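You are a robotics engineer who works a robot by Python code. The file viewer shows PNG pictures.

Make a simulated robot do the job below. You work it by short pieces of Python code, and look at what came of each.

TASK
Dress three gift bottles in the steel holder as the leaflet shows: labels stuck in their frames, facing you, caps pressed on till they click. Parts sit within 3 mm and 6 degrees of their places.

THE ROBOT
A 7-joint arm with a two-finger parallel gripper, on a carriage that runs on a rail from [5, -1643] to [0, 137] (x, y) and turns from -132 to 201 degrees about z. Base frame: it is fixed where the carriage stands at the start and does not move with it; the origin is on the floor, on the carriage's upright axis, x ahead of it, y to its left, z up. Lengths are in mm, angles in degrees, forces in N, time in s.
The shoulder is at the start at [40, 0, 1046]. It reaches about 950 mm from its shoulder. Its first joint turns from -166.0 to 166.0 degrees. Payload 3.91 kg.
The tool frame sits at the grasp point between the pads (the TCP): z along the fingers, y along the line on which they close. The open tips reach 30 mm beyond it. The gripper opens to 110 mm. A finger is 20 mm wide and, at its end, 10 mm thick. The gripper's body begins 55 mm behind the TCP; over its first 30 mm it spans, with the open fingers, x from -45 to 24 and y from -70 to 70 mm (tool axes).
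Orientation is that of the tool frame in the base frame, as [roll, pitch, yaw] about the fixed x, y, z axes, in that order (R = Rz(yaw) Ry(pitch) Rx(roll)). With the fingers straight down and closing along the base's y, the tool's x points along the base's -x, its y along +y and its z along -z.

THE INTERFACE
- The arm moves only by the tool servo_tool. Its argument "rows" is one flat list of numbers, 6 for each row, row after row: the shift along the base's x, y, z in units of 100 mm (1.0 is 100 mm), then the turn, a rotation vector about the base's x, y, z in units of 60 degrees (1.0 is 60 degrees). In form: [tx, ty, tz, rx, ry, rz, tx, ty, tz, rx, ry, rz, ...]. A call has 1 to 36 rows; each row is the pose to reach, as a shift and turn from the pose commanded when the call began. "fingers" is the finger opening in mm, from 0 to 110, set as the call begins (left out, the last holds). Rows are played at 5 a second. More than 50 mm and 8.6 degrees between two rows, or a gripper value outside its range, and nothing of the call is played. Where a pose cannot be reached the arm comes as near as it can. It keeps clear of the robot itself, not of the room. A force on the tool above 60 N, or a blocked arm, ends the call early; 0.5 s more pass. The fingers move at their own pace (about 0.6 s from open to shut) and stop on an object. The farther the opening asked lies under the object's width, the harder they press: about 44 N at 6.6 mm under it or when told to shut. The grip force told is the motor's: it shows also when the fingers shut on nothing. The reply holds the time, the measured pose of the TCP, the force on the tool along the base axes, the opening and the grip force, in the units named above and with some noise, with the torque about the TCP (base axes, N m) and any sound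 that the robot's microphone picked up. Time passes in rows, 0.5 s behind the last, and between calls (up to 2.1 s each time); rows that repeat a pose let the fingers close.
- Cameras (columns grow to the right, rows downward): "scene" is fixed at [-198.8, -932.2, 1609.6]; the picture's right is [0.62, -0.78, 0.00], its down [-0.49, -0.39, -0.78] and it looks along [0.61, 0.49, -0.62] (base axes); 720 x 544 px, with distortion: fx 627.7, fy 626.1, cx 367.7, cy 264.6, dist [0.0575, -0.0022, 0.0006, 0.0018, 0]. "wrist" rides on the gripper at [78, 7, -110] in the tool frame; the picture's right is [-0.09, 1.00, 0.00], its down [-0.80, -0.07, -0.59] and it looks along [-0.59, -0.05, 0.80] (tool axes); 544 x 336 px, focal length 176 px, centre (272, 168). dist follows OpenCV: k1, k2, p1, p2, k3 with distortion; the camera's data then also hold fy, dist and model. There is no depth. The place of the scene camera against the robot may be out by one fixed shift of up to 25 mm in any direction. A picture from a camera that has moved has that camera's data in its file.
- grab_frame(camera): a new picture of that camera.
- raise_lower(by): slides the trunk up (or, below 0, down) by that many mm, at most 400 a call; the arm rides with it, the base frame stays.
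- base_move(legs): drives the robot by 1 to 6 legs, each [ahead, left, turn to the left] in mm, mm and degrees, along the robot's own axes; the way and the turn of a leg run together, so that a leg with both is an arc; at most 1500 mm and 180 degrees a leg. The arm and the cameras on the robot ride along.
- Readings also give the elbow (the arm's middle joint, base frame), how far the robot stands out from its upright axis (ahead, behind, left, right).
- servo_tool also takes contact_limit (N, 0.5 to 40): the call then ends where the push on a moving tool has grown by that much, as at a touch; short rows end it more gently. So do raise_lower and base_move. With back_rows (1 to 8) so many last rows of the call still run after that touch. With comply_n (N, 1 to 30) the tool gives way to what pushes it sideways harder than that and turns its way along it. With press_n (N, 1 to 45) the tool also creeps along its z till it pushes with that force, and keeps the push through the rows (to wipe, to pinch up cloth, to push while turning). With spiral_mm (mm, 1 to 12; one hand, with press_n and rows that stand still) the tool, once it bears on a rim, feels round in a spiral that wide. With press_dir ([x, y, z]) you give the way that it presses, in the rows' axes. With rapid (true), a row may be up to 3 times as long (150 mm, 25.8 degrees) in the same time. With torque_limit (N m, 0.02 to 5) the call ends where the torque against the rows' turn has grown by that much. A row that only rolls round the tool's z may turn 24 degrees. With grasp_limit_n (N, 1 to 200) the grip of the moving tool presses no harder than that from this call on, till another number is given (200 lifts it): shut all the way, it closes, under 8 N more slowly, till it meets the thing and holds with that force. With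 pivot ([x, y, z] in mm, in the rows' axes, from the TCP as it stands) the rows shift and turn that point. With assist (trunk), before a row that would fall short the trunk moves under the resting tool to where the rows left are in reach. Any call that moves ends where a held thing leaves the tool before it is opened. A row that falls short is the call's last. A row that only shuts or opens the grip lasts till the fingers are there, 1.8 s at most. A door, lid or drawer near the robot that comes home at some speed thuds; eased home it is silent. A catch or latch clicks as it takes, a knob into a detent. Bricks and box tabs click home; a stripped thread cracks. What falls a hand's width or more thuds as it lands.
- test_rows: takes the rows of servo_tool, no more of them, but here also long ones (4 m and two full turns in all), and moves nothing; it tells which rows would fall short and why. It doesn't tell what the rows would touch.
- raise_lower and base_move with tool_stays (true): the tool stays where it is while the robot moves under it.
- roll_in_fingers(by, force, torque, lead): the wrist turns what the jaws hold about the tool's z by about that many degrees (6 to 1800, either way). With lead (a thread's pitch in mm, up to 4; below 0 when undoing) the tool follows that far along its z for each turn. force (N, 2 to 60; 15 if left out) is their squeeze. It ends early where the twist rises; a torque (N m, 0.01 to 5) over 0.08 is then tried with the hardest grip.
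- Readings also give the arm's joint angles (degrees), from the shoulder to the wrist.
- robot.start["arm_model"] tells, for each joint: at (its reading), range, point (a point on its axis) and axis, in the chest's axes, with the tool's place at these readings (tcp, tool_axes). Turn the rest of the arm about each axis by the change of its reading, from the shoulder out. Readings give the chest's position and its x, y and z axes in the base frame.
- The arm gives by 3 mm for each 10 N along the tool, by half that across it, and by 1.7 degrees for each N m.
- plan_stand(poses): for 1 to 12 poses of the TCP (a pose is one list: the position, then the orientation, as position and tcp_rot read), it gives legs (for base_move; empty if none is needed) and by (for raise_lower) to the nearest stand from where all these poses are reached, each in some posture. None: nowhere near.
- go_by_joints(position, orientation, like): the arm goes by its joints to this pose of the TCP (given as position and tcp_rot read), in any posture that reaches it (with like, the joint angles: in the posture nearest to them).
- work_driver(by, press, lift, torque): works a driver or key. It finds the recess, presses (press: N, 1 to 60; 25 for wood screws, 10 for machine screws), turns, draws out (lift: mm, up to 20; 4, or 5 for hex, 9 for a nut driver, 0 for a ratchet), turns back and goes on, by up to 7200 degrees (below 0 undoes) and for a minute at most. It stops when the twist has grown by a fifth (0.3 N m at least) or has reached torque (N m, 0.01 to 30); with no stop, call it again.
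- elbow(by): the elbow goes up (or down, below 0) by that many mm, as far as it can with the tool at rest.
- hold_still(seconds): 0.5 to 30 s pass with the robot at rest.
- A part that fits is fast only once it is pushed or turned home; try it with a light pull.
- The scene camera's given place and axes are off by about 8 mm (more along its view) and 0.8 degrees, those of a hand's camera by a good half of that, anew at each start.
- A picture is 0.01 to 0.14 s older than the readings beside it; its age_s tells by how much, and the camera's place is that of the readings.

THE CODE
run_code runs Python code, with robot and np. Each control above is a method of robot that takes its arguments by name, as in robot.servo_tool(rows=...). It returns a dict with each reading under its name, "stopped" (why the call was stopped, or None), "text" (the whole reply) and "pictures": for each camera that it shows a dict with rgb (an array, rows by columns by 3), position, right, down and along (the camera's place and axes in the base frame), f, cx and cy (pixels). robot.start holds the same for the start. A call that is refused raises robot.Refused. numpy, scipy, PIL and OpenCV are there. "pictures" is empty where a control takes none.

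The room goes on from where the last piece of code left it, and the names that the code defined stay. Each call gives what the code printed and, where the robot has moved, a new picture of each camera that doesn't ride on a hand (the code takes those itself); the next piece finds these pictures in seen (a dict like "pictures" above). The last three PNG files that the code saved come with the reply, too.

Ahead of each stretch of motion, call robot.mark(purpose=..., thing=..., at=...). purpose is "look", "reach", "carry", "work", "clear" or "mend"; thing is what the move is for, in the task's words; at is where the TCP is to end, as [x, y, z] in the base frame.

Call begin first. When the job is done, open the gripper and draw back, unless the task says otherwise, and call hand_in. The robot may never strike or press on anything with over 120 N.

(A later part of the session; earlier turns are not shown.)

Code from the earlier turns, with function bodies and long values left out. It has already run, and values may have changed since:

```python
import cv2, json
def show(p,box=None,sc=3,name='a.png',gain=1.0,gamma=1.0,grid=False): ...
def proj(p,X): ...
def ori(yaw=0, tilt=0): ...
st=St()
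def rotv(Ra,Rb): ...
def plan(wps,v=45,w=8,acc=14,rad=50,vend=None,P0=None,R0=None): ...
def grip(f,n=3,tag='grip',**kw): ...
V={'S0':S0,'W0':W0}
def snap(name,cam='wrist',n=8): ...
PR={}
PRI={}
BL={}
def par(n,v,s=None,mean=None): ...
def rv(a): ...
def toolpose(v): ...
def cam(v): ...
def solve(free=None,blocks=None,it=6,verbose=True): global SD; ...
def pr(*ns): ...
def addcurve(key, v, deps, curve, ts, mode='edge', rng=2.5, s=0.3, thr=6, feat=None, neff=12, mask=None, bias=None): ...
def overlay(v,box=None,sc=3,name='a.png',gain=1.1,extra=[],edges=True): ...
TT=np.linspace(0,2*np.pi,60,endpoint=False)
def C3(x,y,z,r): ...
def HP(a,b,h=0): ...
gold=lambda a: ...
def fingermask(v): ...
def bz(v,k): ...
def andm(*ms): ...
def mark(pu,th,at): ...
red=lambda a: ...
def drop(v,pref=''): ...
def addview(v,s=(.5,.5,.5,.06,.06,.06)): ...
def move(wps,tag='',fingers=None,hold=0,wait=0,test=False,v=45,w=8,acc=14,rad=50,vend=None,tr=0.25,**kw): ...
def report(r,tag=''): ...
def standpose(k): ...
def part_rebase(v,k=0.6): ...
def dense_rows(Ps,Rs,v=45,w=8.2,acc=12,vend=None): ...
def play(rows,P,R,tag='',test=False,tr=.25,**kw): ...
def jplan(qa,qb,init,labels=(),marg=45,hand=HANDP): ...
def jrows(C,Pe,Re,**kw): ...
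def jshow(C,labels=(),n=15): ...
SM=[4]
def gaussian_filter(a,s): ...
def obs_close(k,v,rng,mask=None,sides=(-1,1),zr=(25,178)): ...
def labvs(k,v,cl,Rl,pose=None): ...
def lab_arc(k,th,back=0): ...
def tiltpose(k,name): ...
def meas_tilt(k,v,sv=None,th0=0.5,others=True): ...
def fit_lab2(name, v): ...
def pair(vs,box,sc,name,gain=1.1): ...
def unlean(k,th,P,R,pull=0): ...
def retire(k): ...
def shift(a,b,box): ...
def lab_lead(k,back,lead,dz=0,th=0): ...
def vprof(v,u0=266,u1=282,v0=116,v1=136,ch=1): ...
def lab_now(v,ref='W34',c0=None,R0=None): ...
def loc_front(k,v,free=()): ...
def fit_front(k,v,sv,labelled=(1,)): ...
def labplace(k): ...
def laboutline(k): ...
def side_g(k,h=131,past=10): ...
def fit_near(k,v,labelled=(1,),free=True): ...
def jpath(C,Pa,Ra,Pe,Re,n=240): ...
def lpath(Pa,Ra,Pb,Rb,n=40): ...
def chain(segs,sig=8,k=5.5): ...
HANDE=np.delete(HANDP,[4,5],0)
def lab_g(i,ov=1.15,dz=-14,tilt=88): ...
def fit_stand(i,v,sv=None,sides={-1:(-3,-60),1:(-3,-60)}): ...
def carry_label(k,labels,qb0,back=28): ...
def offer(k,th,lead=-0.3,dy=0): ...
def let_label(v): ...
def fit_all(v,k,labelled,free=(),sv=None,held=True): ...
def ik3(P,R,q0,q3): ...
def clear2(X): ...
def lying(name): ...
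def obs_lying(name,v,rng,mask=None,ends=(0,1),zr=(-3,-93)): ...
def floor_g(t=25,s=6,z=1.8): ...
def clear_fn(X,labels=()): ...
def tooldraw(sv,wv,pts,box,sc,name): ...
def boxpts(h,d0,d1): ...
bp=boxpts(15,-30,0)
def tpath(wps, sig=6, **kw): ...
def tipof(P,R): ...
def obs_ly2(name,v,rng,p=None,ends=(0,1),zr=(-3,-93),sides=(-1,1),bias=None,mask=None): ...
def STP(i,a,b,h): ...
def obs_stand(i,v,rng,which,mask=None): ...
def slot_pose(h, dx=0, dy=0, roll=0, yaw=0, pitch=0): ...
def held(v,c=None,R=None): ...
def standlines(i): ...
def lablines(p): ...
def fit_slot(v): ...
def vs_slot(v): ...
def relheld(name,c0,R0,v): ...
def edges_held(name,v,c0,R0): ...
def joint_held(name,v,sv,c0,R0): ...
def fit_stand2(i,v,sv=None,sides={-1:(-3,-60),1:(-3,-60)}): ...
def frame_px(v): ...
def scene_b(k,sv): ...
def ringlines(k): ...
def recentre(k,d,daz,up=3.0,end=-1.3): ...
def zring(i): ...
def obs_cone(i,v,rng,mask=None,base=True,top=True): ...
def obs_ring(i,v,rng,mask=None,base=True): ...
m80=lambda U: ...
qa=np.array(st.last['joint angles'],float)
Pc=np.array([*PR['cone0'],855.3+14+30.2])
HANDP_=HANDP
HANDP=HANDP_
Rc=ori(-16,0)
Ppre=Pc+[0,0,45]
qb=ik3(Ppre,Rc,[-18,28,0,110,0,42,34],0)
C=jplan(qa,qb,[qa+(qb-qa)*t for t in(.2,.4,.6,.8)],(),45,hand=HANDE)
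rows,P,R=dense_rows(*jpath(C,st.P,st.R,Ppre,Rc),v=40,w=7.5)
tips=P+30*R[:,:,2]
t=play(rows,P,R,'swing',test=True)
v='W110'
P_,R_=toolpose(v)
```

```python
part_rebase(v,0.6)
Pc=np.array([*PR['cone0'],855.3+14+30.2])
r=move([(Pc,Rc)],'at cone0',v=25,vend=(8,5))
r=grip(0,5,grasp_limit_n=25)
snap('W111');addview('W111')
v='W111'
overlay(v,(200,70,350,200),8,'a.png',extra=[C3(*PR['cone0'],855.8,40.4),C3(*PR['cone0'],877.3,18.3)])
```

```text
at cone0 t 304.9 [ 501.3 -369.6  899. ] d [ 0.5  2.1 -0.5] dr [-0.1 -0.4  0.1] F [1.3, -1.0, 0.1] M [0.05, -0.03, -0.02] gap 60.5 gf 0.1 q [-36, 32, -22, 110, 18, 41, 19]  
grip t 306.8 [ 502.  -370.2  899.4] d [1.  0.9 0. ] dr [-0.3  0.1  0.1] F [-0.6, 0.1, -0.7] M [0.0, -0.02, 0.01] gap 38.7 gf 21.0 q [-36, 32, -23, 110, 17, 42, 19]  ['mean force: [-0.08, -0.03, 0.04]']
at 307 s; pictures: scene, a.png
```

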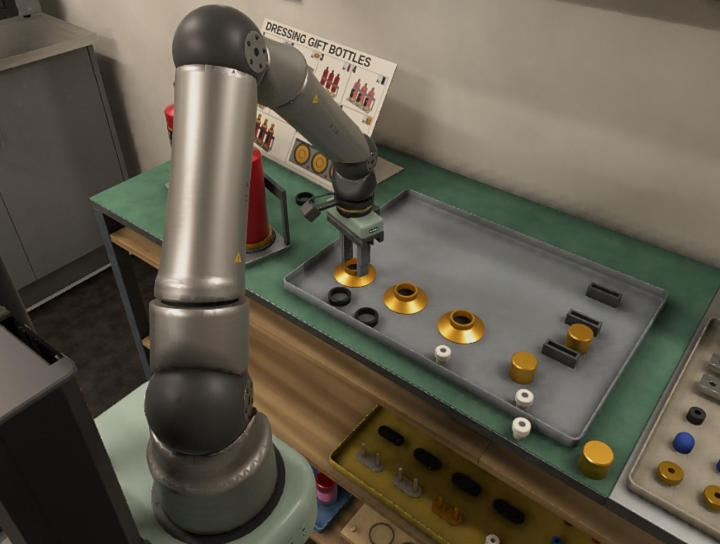

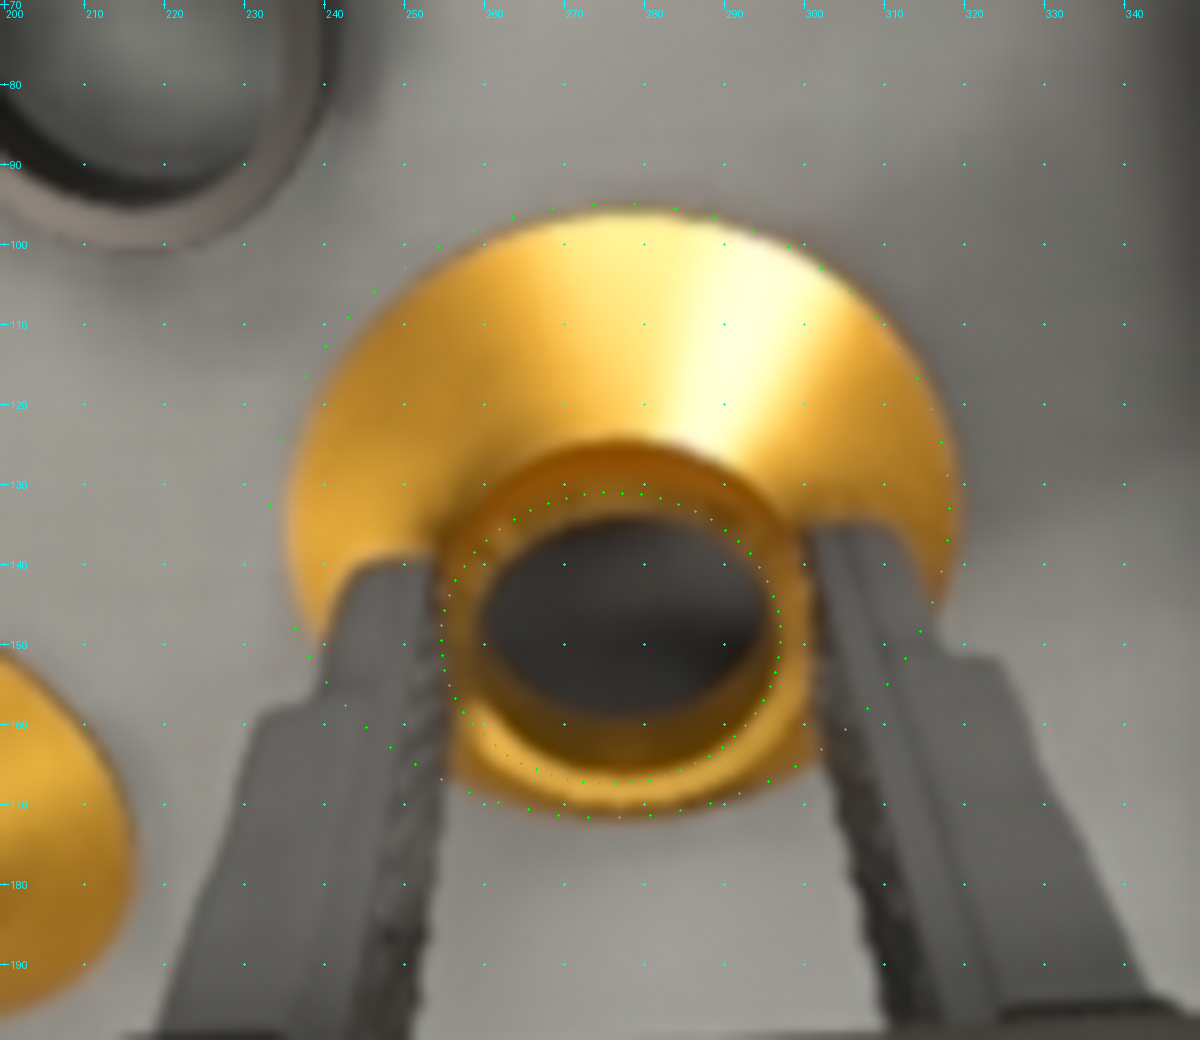

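```python
def heldpose(n,v):
    # n: [x,y,z(base centre in tool), rx, ry]; returns centre and axes (z up along the part)
    P,R=toolpose(v);h=PR[n];return P+R@h[:3],R@rv(np.r_[h[3:5],0])@np.diag([-1.,1,-1])
def pcirc(pose,f):
    def c(t):
        C_,R=pose();h,r=f();return C_+np.c_[r*np.cos(t),r*np.sin(t),np.full(len(t),h)]@R.T
    return c
def parc(v,pose,side,half,n=30):
    C_,R=pose();d=R.T@(cam(v)['position']-C_);a=np.arctan2(d[1],d[0])+(np.pi if side=='far' else 0);return a+np.radians(np.linspace(-half,half,n))
def psil(v,pose,rf,side,h0,h1):
    def c(t):
        C_,R=pose();d=R.T@(cam(v)['position']-C_);r=rf();a=np.arctan2(d[1],d[0])+side*np.arccos(r/np.hypot(d[0],d[1]))
        return C_+np.c_[np.full(len(t),r*np.cos(a)),np.full(len(t),r*np.sin(a)),h0+(h1-h0)*t]@R.T
    return c
def obs_coneP(key,v,D,pose,rng,mask=None,feat=None,basehalf=100):
    m=andm(fingermask(v),mask,lambda U:U[:,0]>-1);cd=lambda:PR['coned'];cc=lambda:PR['conec'];D=D+['coned','conec'];g=lambda a:a[...,1]
    addcurve(key+'base',v,D,pcirc(pose,lambda:(.5,cd()[0])),parc(v,pose,'near',basehalf),'edge',rng,feat=feat or gold,mask=m,bias=bz(v,'gold'))
    addcurve(key+'in',v,D,pcirc(pose,lambda:(cd()[1],cd()[2]-cc()[0])),parc(v,pose,'near',60),'edge',min(rng,1.5),feat=lambda a:a[...,0],mask=m,neff=5)
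    addcurve(key+'cb',v,D,pcirc(pose,lambda:(cc()[1],cd()[2]+cc()[0])),parc(v,pose,'near',50),'edge',rng,feat=g,mask=m,neff=5)
    addcurve(key+'mid',v,D,pcirc(pose,lambda:(cd()[1],cd()[2])),parc(v,pose,'far',55),'bright',rng,feat=g,mask=m,neff=6)
def fit_hcone(v,n,init=None,s=(2,.5,1,.3,2)):
    par(n,[0,0,44.2,0,0] if init is None else init,s)
    for rng in(2.5,1.5):
        obs_coneP(n,v,[n],lambda:heldpose(n,v),rng);solve(free=[n],verbose=False)
    pr(n)
SM[0]=4
fit_hcone('W111','hk111',s=(2,1,1,.3,.5))
overlay('W111',(200,70,350,200),8,'a.png')
cL=standpose(1)()[0];print(cL)
Phi=np.array([cL[0],cL[1]-180,1107+25+44])
Rpl=ori(-16,0)
wps=[st.P+[0,0,130],(np.array([505,-290,Phi[2]]),Rpl),(Phi,Rpl)]
rows,P,R=plan(wps,rad=[70,80]);print((st.P+100*rows[:,:3]).round(0))
move(wps,'carry',test=True,rad=[70,80])
```

```text
hk111 [-2.600e-01  2.300e-01  4.478e+01 -1.000e-02 -5.200e-01] +- [0.15 0.09 0.31 0.25 0.37]
[511.81122175  76.16972952 866.31034404]
[[ 501. -371.  908.]
 [ 501. -371.  929.]
 [ 501. -371.  963.]
 [ 501. -367. 1005.]
 [ 502. -357. 1047.]
 [ 503. -340. 1086.]
 [ 504. -318. 1123.]
 [ 505. -288. 1153.]
 [ 506. -249. 1171.]
 [ 508. -207. 1176.]
 [ 510. -164. 1176.]
 [ 511. -131. 1176.]
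 [ 512. -111. 1176.]
 [ 512. -104. 1176.]]
carry 14 rows every row is in reach
at 307 s; pictures: scene, a.png
```

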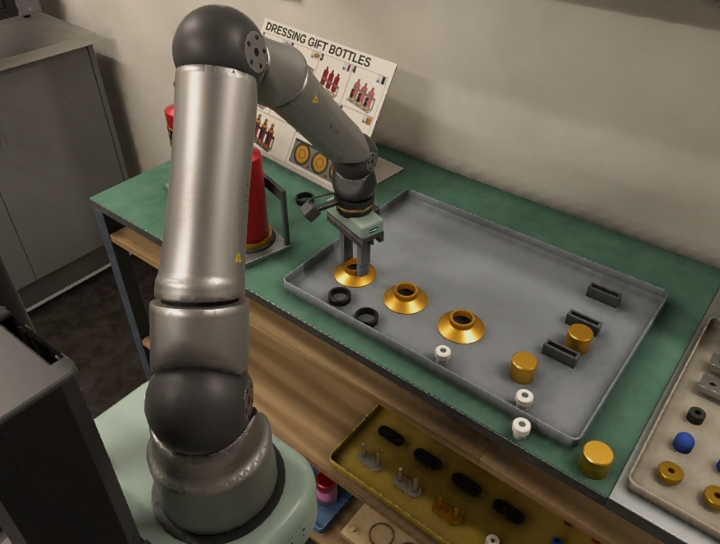

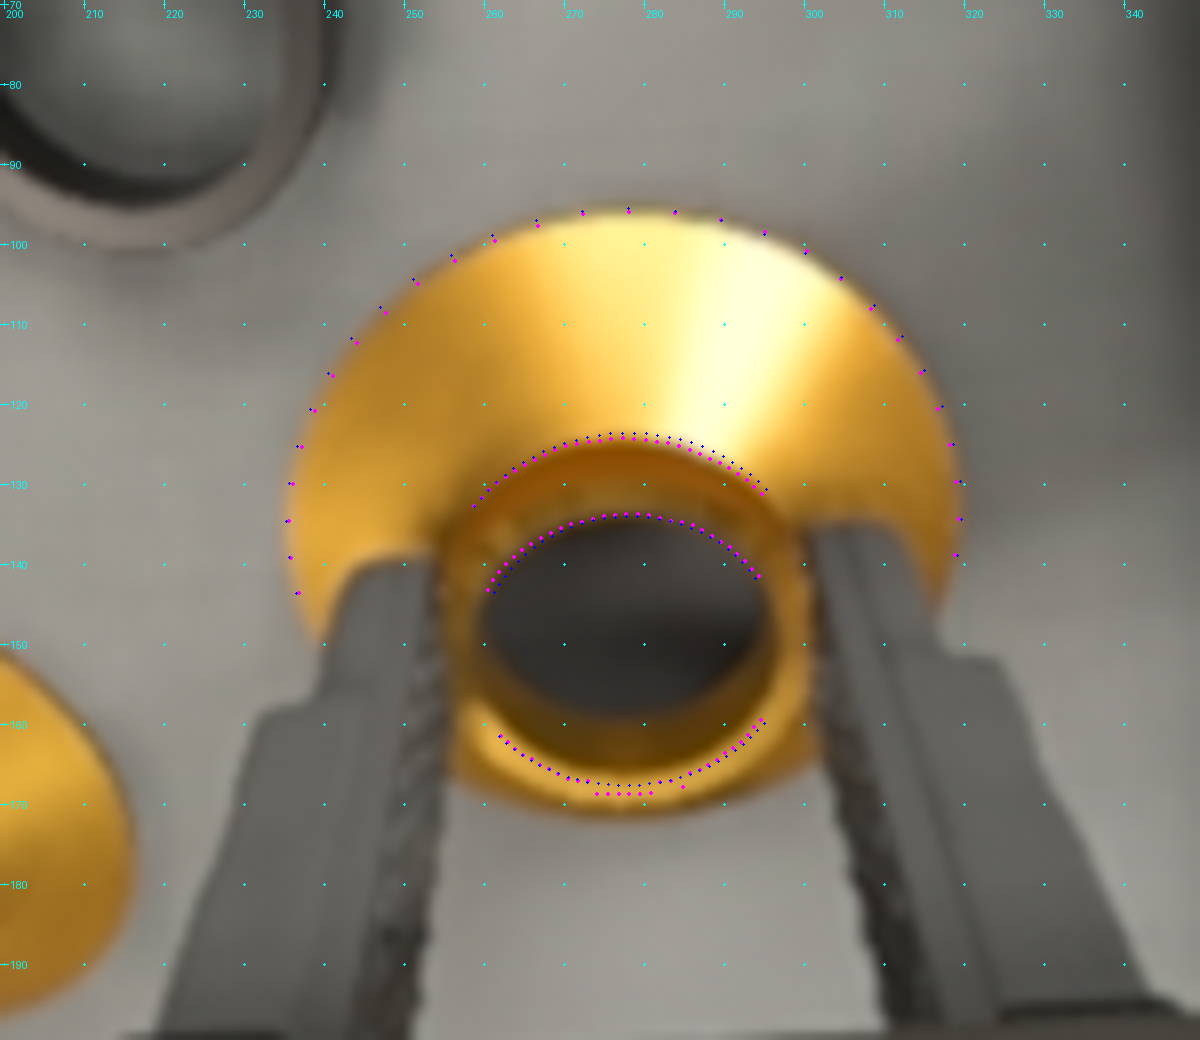

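```python
mark('carry','gold shoulder cone',[cL[0],cL[1],866.3+185+44.5])
r=move(wps,'carry',rad=[70,80])
assert not r['stopped']
c0=np.array(r['chest position'])
r=robot.base_move(legs=[[0,180,0]])
d=np.array(r['chest position'])-c0;st.P=st.P+d;CH=np.array(r['chest position'],float);report(r,'base');print(d,r['robot x, y, heading'],r['chest axes'])
snap('W112');addview('W112');snap('S112','scene')
ex=[]
for k in(-1,0,1):
    c=standpose(k)()[0]
    for h,r_ in[(185,39.2),(212,15.2),(240.5,12.5)]: ex.append(C3(c[0],c[1],c[2]+h,r_)[::2])
overlay('W112',(100,0,400,220),5,'a.png',extra=ex)
overlay('S112',(140,20,280,180),7,'b.png',extra=ex)
```

```text
carry t 310.0 [ 513.2 -103.2 1175.7] d [ 1.4  0.7 -0.3] dr [-0.3  0.1  0.1] F [0.3, 0.3, -0.2] M [0.0, -0.02, 0.0] gap 38.7 gf 22.0 q [-50, 41, -20, 45, 13, 96, 52]  
base t 311.7 [ 512.5   77.5 1176.4] d [ 2.1 -0.4  0. ] dr [-0.2 -0.   0.1] F [0.1, 0.2, 0.2] M [-0.01, -0.02, -0.01] gap 38.7 gf 21.7 q [-50, 41, -20, 45, 13, 96, 52]  
[ -1.7 181.6   0.5] [1.2, -340.9, -0.0] [[1.0, -0.0007, 0.0], [0.0007, 1.0, -0.0001], [0.0, 0.0001, 1.0]]
at 312 s; pictures: scene, a.png, b.png
```

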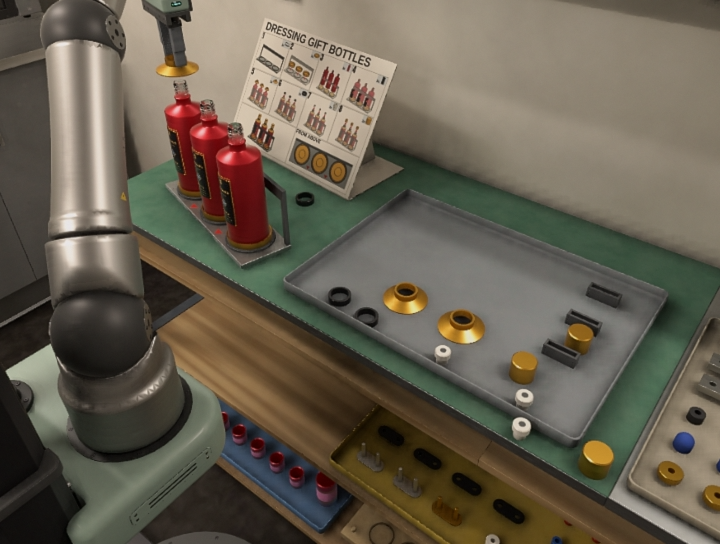

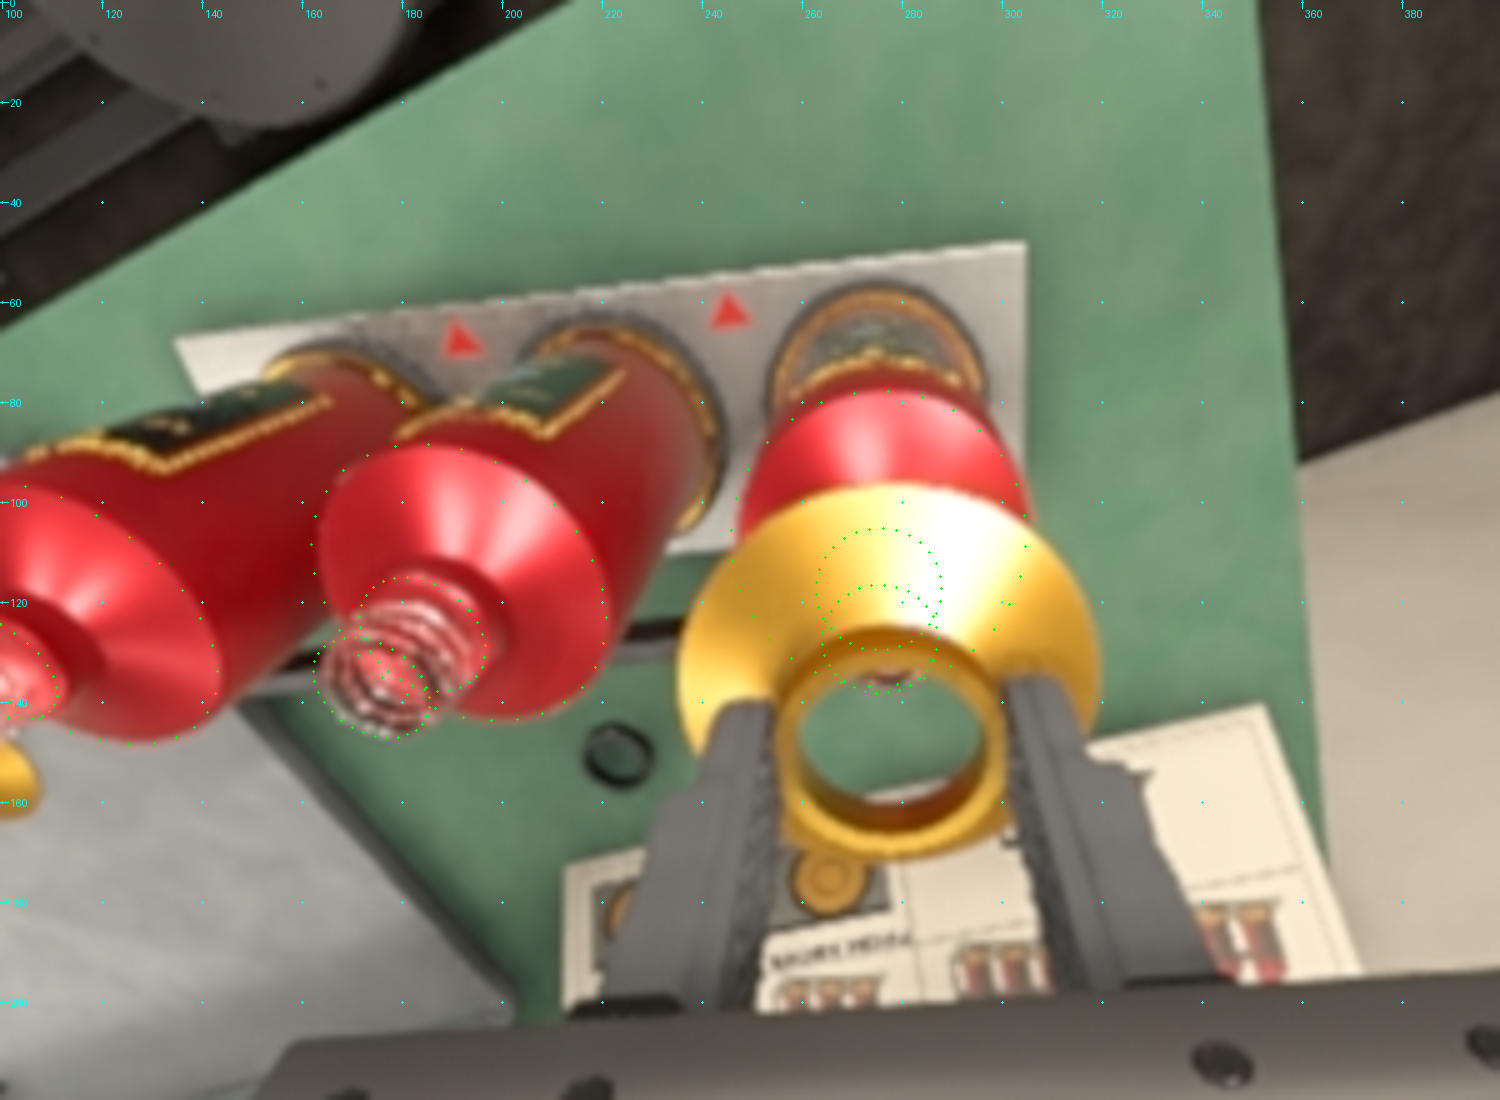

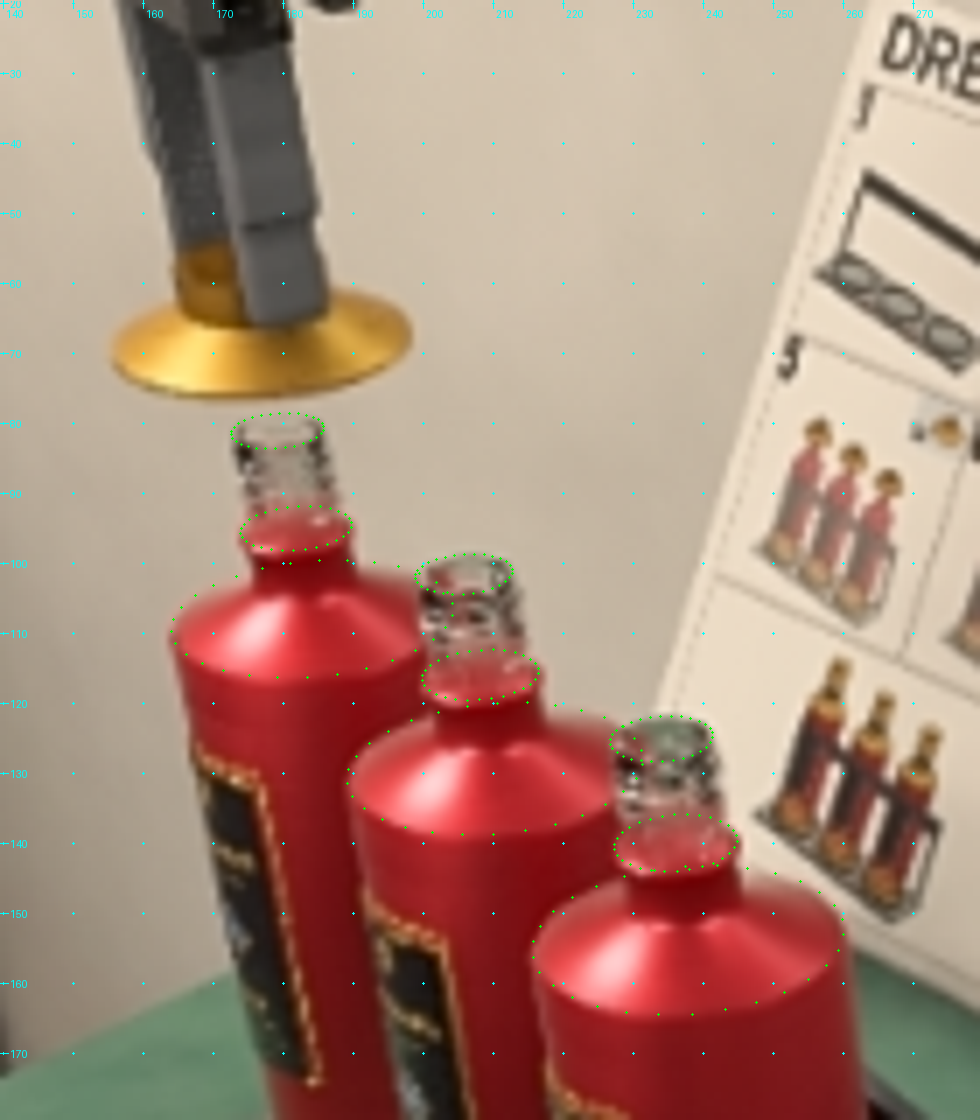

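```python
def hullmask(v,pts,d=2):
    U=proj(cam(v),np.vstack(pts));sh=V[v]['rgb'].shape[:2];m=np.zeros(sh,np.uint8);cv2.fillConvexPoly(m,cv2.convexHull(U.round().astype(np.int32)),1)
    m=cv2.dilate(m,np.ones((2*d+1,2*d+1),np.uint8))
    return lambda U:m[np.clip(U[:,1].round().astype(int),0,sh[0]-1),np.clip(U[:,0].round().astype(int),0,sh[1]-1)]==0
def cylpts(pose,hr): return [pcirc(pose,lambda h=h,r=r:(h,r))(TT) for h,r in hr]
def obs_top(j,v,rng,mask=None):
    pose=standpose(j);D=['sb%d'%j,'H','hbz','bod'];neck=hullmask(v,cylpts(pose,[(198,14),(212,15.5),(241,13.5)]))
    m=andm(fingermask(v),mask,neck);key='sb%dt'%j
    addcurve(key+'near',v,D,pcirc(pose,lambda:(PR['bod'][1],PR['bod'][0])),parc(v,pose,'near',65),'edge',rng,mask=m,neff=6,thr=3)
    addcurve(key+'far',v,D,pcirc(pose,lambda:(PR['bod'][1],PR['bod'][0])),parc(v,pose,'far',100,50),'edge',rng,feat=red,mask=m,bias=bz(v,'red'),neff=8,thr=4)
    for s in(-1,1): addcurve(key+'sil%d'%s,v,D,psil(v,pose,lambda:PR['bod'][0],s,130,183),np.linspace(0,1,14),'edge',rng,feat=red,mask=m,bias=bz(v,'red'),neff=4,thr=4)
v='W112'
fit_hcone(v,'hk112',init=PR['hk111'],s=(1,.3,.5,.2,1))
hm=hullmask(v,cylpts(lambda:heldpose('hk112',v),[(0,40.5),(22,21)]))
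for rng in(2.5,1.5):
    for j in(1,0,-1): obs_top(j,v,rng,hm)
    solve(free=['v_'+v],verbose=False)
print((PR['v_'+v]-PRI['v_'+v][0]).round(2),SD['v_'+v].round(2))
Ck,Rk=heldpose('hk112',v);print('cone',Ck.round(2),Rk[:,2].round(3),'bottle',cL.round(2),'cmd',st.P.round(2))
overlay(v,(100,50,330,170),6,'a.png')
# scene check
par('sc',Ck,[3,3,.7]);spose=lambda:(PR['sc'].copy(),np.eye(3))
for rng in(2.5,1.5):
    addcurve('scb','S112',['sc'],pcirc(spose,lambda:(.5,40.4)),parc('S112',spose,'near',120,40),'edge',rng,feat=gold,bias='b_gold_scene');solve(free=['sc'],verbose=False)
pr('sc');overlay('S112',(145,40,215,125),12,'b.png');drop('S112','scb')
```

```text
hk112 [-1.000e-01  1.000e-02  4.464e+01 -3.000e-02 -6.000e-02] +- [0.16 0.09 0.28 0.19 0.48]
[-0.62 -0.99  0.28 -0.05  0.03  0.02] [0.17 0.17 0.25 0.05 0.06 0.04]
cone [ 512.     76.2  1132.08] [-0.001  0.006  1.   ] bottle [511.81  76.17 866.31] cmd [ 510.46   77.94 1176.43]
sc [ 512.12   75.27 1131.81] +- [0.93 1.29 0.59]
at 312 s; pictures: a.png, b.png
```

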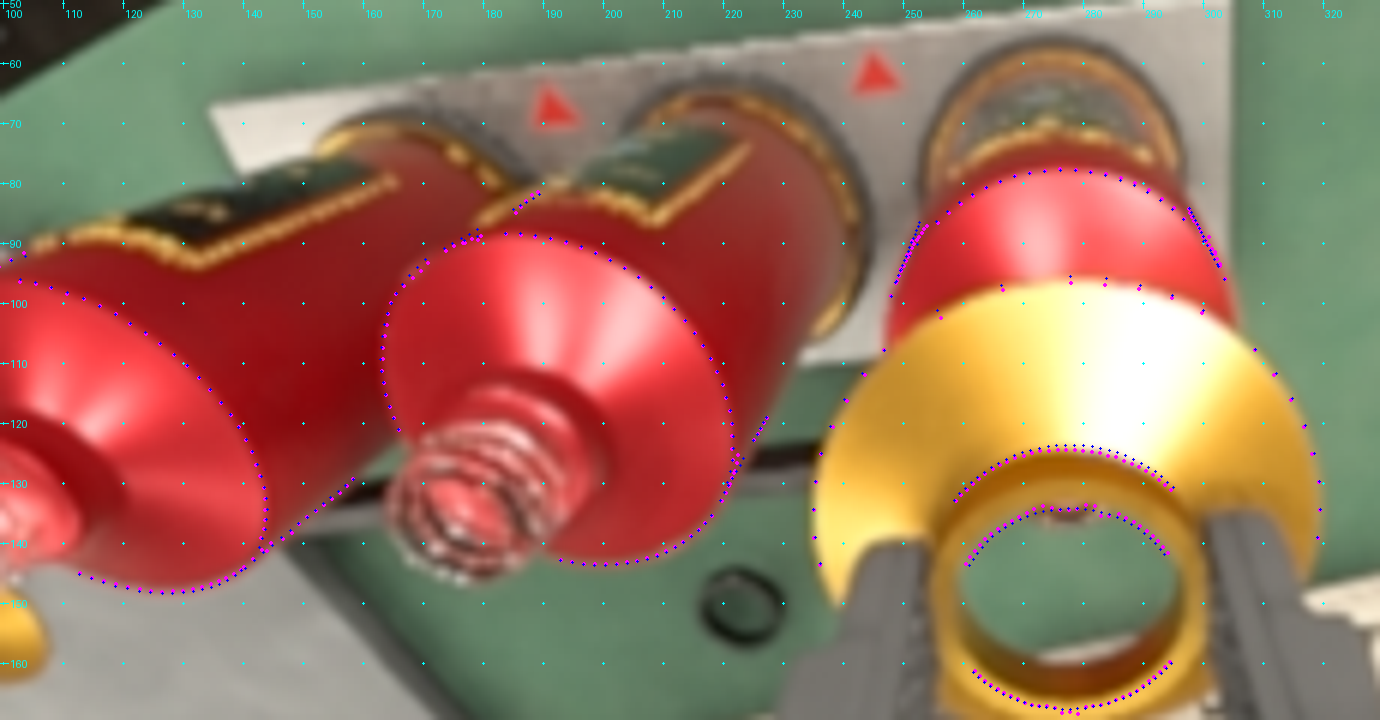

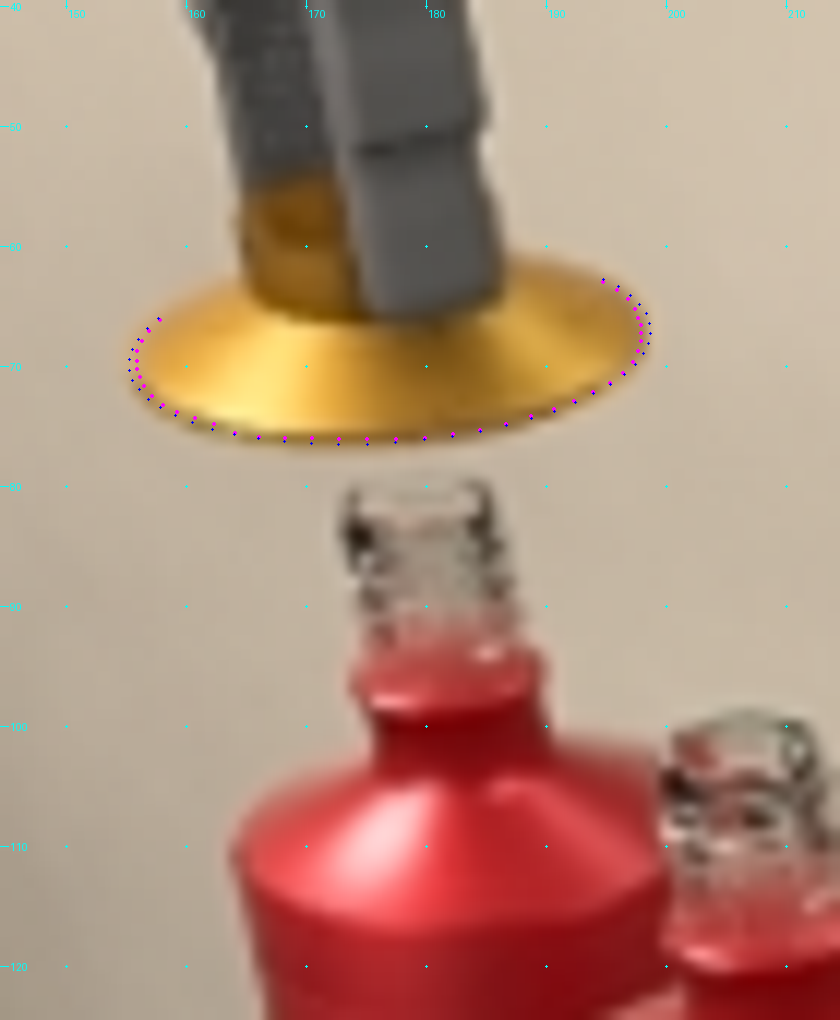

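```python
CH=np.array([0.6,-339.5,1045.0])
st.P=np.array([511.5,77.0,1176.3])
Pt=np.array([512.0,77.0,1048+44.6])
r=move([(Pt,ori(-16,0))],'seat cone L',v=5,acc=3,vend=(12,2),contact_limit=4.)
print(r['text'][-400:])
snap('W113');addview('W113');snap('S113','scene')
show(V['W113'],(190,50,360,200),7,'a.png');show(V['S113'],(145,60,225,150),11,'b.png')
```

```text
seat cone L t 316.5 [ 511.8   78.7 1095.1] d [-0.2  1.7 -0. ] dr [-0.5  0.1  0.1] F [-0.3, -0.2, 0.5] M [-0.03, 0.04, 0.0] gap 38.7 gf 21.4 q [-52, 40, -20, 60, 12, 82, 50] STOP:stopped in row 21: the force on the tool changed by as much as was asked; the commanded pose now lie 
0, -240.0]
trunk travel left (down, up): [-490.0, 100.0]
robot x, y, heading: [-1.2, -336.2, -0.2]
stands out: [565.0, 209.0, 685.0, 1516.0]
chest position: [-0.0, -336.8, 1044.2]
chest axes: [[1.0, -0.0007, 0.0], [0.0007, 1.0, 0.0], [0.0, 0.0, 1.0]]
stopped in row 21: the force on the tool changed by as much as was asked; the commanded pose now lies on the row's line, as far along as the tool got
at 316 s; pictures: scene, a.png, b.png
```

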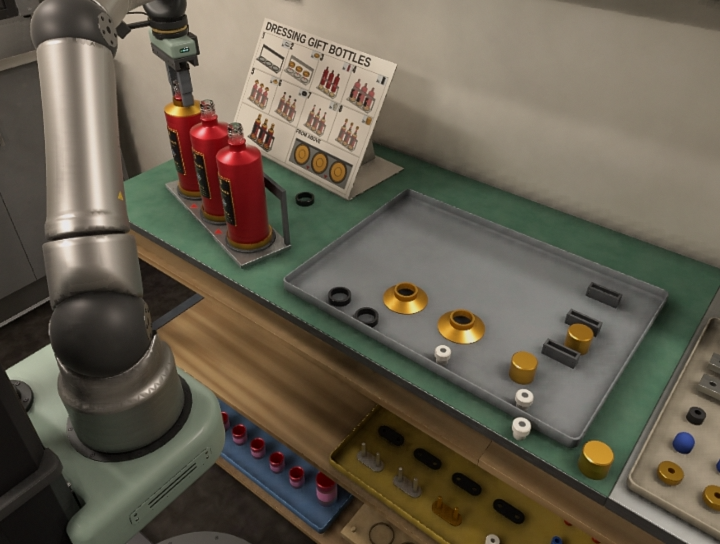

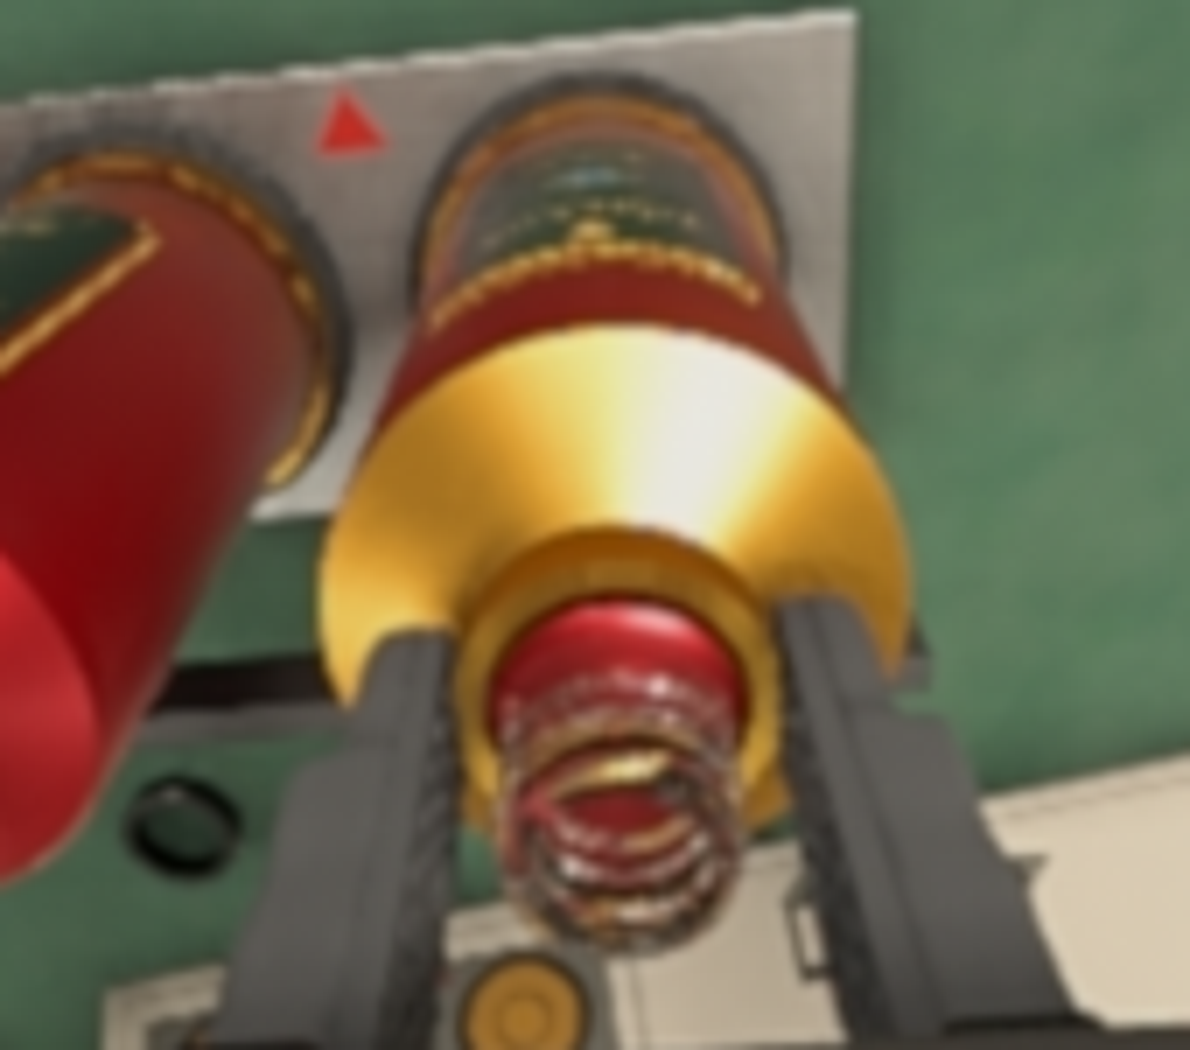

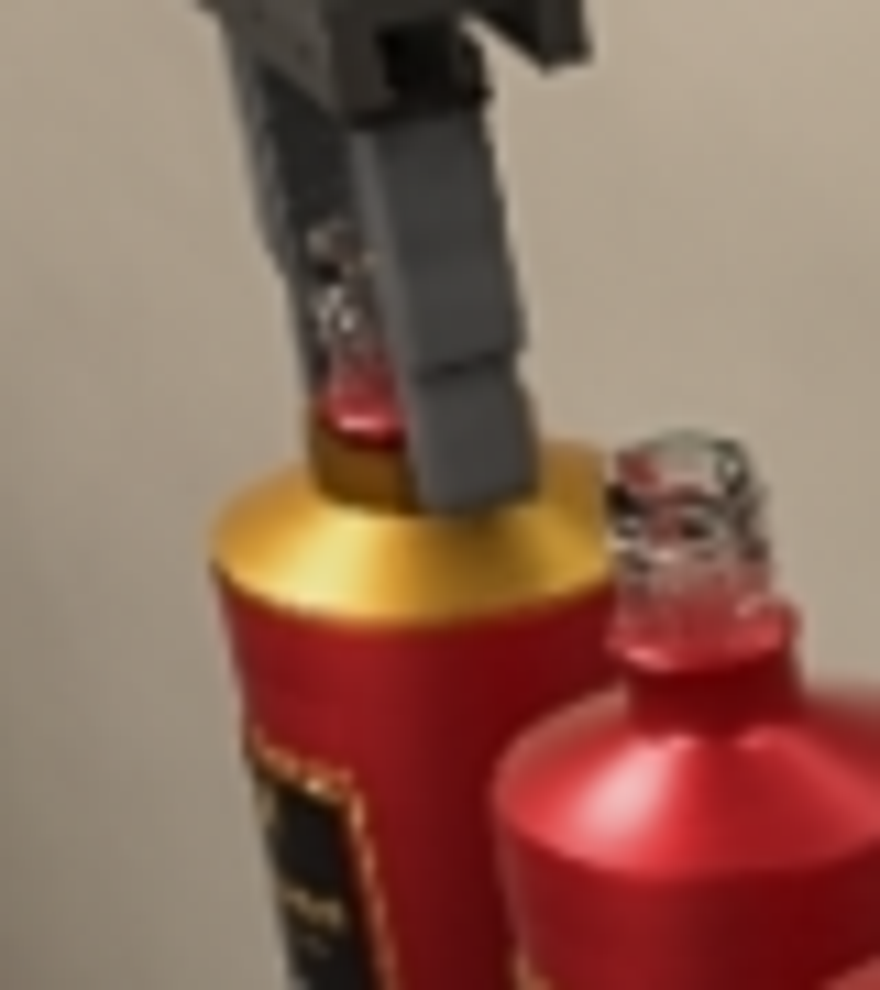

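```python
CH=np.array([0.1,-337.6,1044.8])
def hand_pts(gap,extra=None):
    g=gap/2
    pts=[[x,s*y,z] for x in(-10,10) for s in(-1,1) for y in(g,g+10) for z in(30,15)]+[[x,s*(g+16),z] for x in(-10,10) for s in(-1,1) for z in(10,-20)]
    pts+=[[x,y,z] for x in(-45,-10,24) for y in(-70,-35,0,35,70) for z in(-55,-85)]+bp[::7].tolist()+[[112,-10,-123],[94,-12,-99],[91,18,-99],[109,20,-123]]
    pts+=[[45*np.cos(a),45*np.sin(a),z] for a in np.arange(0,6.28,.785) for z in(-150,-205)]
    if extra is not None: pts+=list(extra)
    return np.array(pts,float)
TOP={1:241,0:241,-1:241}
def clear2(X,skip=()):
    out={}
    def cyl(c,r,top):
        a=np.linalg.norm(X[...,:2]-np.array(c)[:2],axis=-1)-r;b=X[...,2]-top;return np.where((a>0)&(b>0),np.hypot(a,b),np.maximum(a,b))
    for k in(-1,0,1):
        if k in skip: continue
        c=standpose(k)()[0];out['b%d'%k]=np.minimum(cyl(c,41,c[2]+192),cyl(c,21,c[2]+TOP[k]))
    h0=HP(0,0);t=np.radians(PR['H'][2]);a=(X[...,0]-h0[0])*np.cos(t)+(X[...,1]-h0[1])*np.sin(t);b=-(X[...,0]-h0[0])*np.sin(t)+(X[...,1]-h0[1])*np.cos(t)
    d=np.stack([np.abs(a-50)-6,np.abs(b)-182,X[...,2]-988],-1);out['rail']=np.linalg.norm(np.maximum(d,0),axis=-1)+np.minimum(d.max(-1),0)
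    return out
def chk(wps,pts,skip=(),**kw):
    rows,P,R=plan(wps,**kw);al=np.vstack([np.zeros(6),rows]);ts=np.linspace(0,len(rows),4*len(rows)+1);X=np.stack([np.interp(ts,np.arange(len(al)),al[:,j]) for j in range(6)],1)
    Ps=st.P+100*X[:,:3];Rs=np.array([rv(60*x[3:])@st.R for x in X]);W=Ps[:,None]+np.einsum('nij,kj->nki',Rs,pts)
    print(len(rows),'rows',{k:(d.min().round(0),Ps[d.min(1).argmin()].round(0).tolist()) for k,d in clear2(W,skip).items()})
    return min(d.min() for d in clear2(W,skip).values())
Rc=ori(-16,0)
Pc=np.array([*PR['cone1'],855.3+14+30.2])
wps=[st.P+[0,0,85],(np.array([505,-250,1170.]),Rc),(Pc+[0,0,90],Rc),(Pc,Rc)]
kw=dict(rad=[28,120,60],vend=(8,5))
c=chk(wps,hand_pts(60),**kw)
rows,P,R=plan(wps,**kw);print((st.P+100*rows[:,:3]).round(0))
move(wps,'t',test=True,**kw)
```

```text
23 rows {'b-1': (np.float64(41.0), [508.0, -110.0, 1174.0]), 'b0': (np.float64(36.0), [512.0, 77.0, 1095.0]), 'b1': (np.float64(7.0), [512.0, 77.0, 1095.0]), 'rail': (np.float64(85.0), [512.0, 77.0, 1095.0])}
[[ 5.120e+02  7.700e+01  1.104e+03]
 [ 5.120e+02  7.700e+01  1.126e+03]
 [ 5.120e+02  7.700e+01  1.157e+03]
 [ 5.120e+02  6.600e+01  1.176e+03]
 [ 5.110e+02  4.000e+01  1.179e+03]
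 [ 5.100e+02  1.000e+00  1.178e+03]
 [ 5.090e+02 -4.400e+01  1.176e+03]
 [ 5.080e+02 -8.800e+01  1.175e+03]
 [ 5.080e+02 -1.320e+02  1.174e+03]
 [ 5.070e+02 -1.760e+02  1.170e+03]
 [ 5.060e+02 -2.190e+02  1.160e+03]
 [ 5.050e+02 -2.610e+02  1.146e+03]
 [ 5.040e+02 -3.010e+02  1.127e+03]
 [ 5.040e+02 -3.380e+02  1.103e+03]
 [ 5.030e+02 -3.730e+02  1.076e+03]
 [ 5.020e+02 -4.080e+02  1.049e+03]
 [ 5.020e+02 -4.430e+02  1.023e+03]
 [ 5.010e+02 -4.710e+02  9.900e+02]
 [ 5.010e+02 -4.850e+02  9.520e+02]
 [ 5.010e+02 -4.870e+02  9.240e+02]
 [ 5.010e+02 -4.870e+02  9.090e+02]
 [ 5.010e+02 -4.870e+02  9.040e+02]
 [ 5.010e+02 -4.870e+02  9.000e+02]]
t 23 rows every row is in reach
at 316 s; pictures: scene
```

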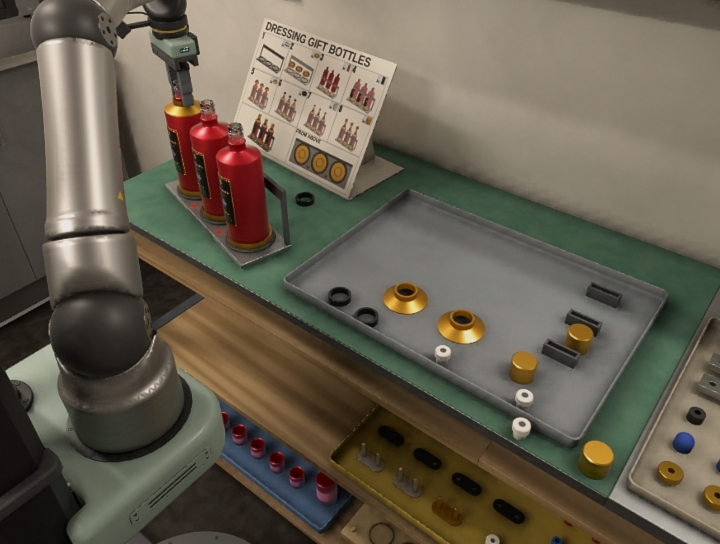

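```python
np.set_printoptions(suppress=True)
def letgo(th,f,up,wait=3):
    P=st.P+[0,0,up];mark('clear',th,P)
    r=move([P],'clear',fingers=f,wait=wait,v=30);assert not r['stopped'];return r
letgo('gold shoulder cone',60,66)
snap('W114');addview('W114')
wps=[(np.array([505,-240,1165.]),Rc),(Pc+[0,0,90],Rc),(Pc,Rc)]
kw=dict(rad=[120,60],vend=(8,5))
c=chk(wps,hand_pts(60),**kw);assert c>15
mark('reach','gold shoulder cone',Pc)
r=move(wps,'at cone1',**kw)
snap('W115');addview('W115');snap('S115','scene')
v='W115'
for rng in(3,1.8):
    for i in(1,2): obs_cone(i,v,rng)
    for i in(0,1): obs_ring(i,v,rng+.5)
    solve(free=['v_'+v],verbose=False)
print((PR['v_'+v]-PRI['v_'+v][0]).round(2));P_,R_=toolpose(v);print('cone in tool',R_.T@(np.r_[PR['cone1'],855.3]-P_))
overlay(v,(200,70,350,200),6,'a.png');show(V['W114'],(190,50,360,200),6,'b.png');show(V['S115'],(145,60,275,180),8,'c.png')
```

```text
clear t 318.6 [ 511.7   78.1 1161.7] d [-0.3  1.1  0.5] dr [-0.5  0.   0.1] F [0.7, -0.1, 0.9] M [-0.01, -0.01, -0.04] gap 60.1 gf 0.1 q [-50, 40, -19, 48, 12, 93, 51]  
20 rows {'b-1': (np.float64(31.0), [508.0, -110.0, 1163.0]), 'b0': (np.float64(25.0), [511.0, 20.0, 1162.0]), 'b1': (np.float64(24.0), [512.0, 63.0, 1161.0]), 'rail': (np.float64(105.0), [504.0, -319.0, 1107.0])}
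at cone1 t 323.0 [ 501.8 -486.5  899.1] d [ 0.6  0.1 -0.4] dr [-0.2 -0.  -0. ] F [-0.4, 0.2, 0.1] M [0.02, 0.02, -0.02] gap 60.1 gf 0.1 q [-5, 33, -29, 110, 22, 43, -21]  
code27:9: RuntimeWarning: invalid value encountered in arccos
  xy=np.array(cf()[:2]);d=cam(v)['position'][:2]-xy;r=rf();a=np.arctan2(d[1],d[0])+side*np.arccos(r/np.linalg.norm(d))
[-0.43 -2.59  1.45 -0.04  0.02 -0.16]
cone in tool [ 0.95581875  2.51250058 45.25752271]
at 323 s; pictures: scene, a.png, b.png, c.png
```

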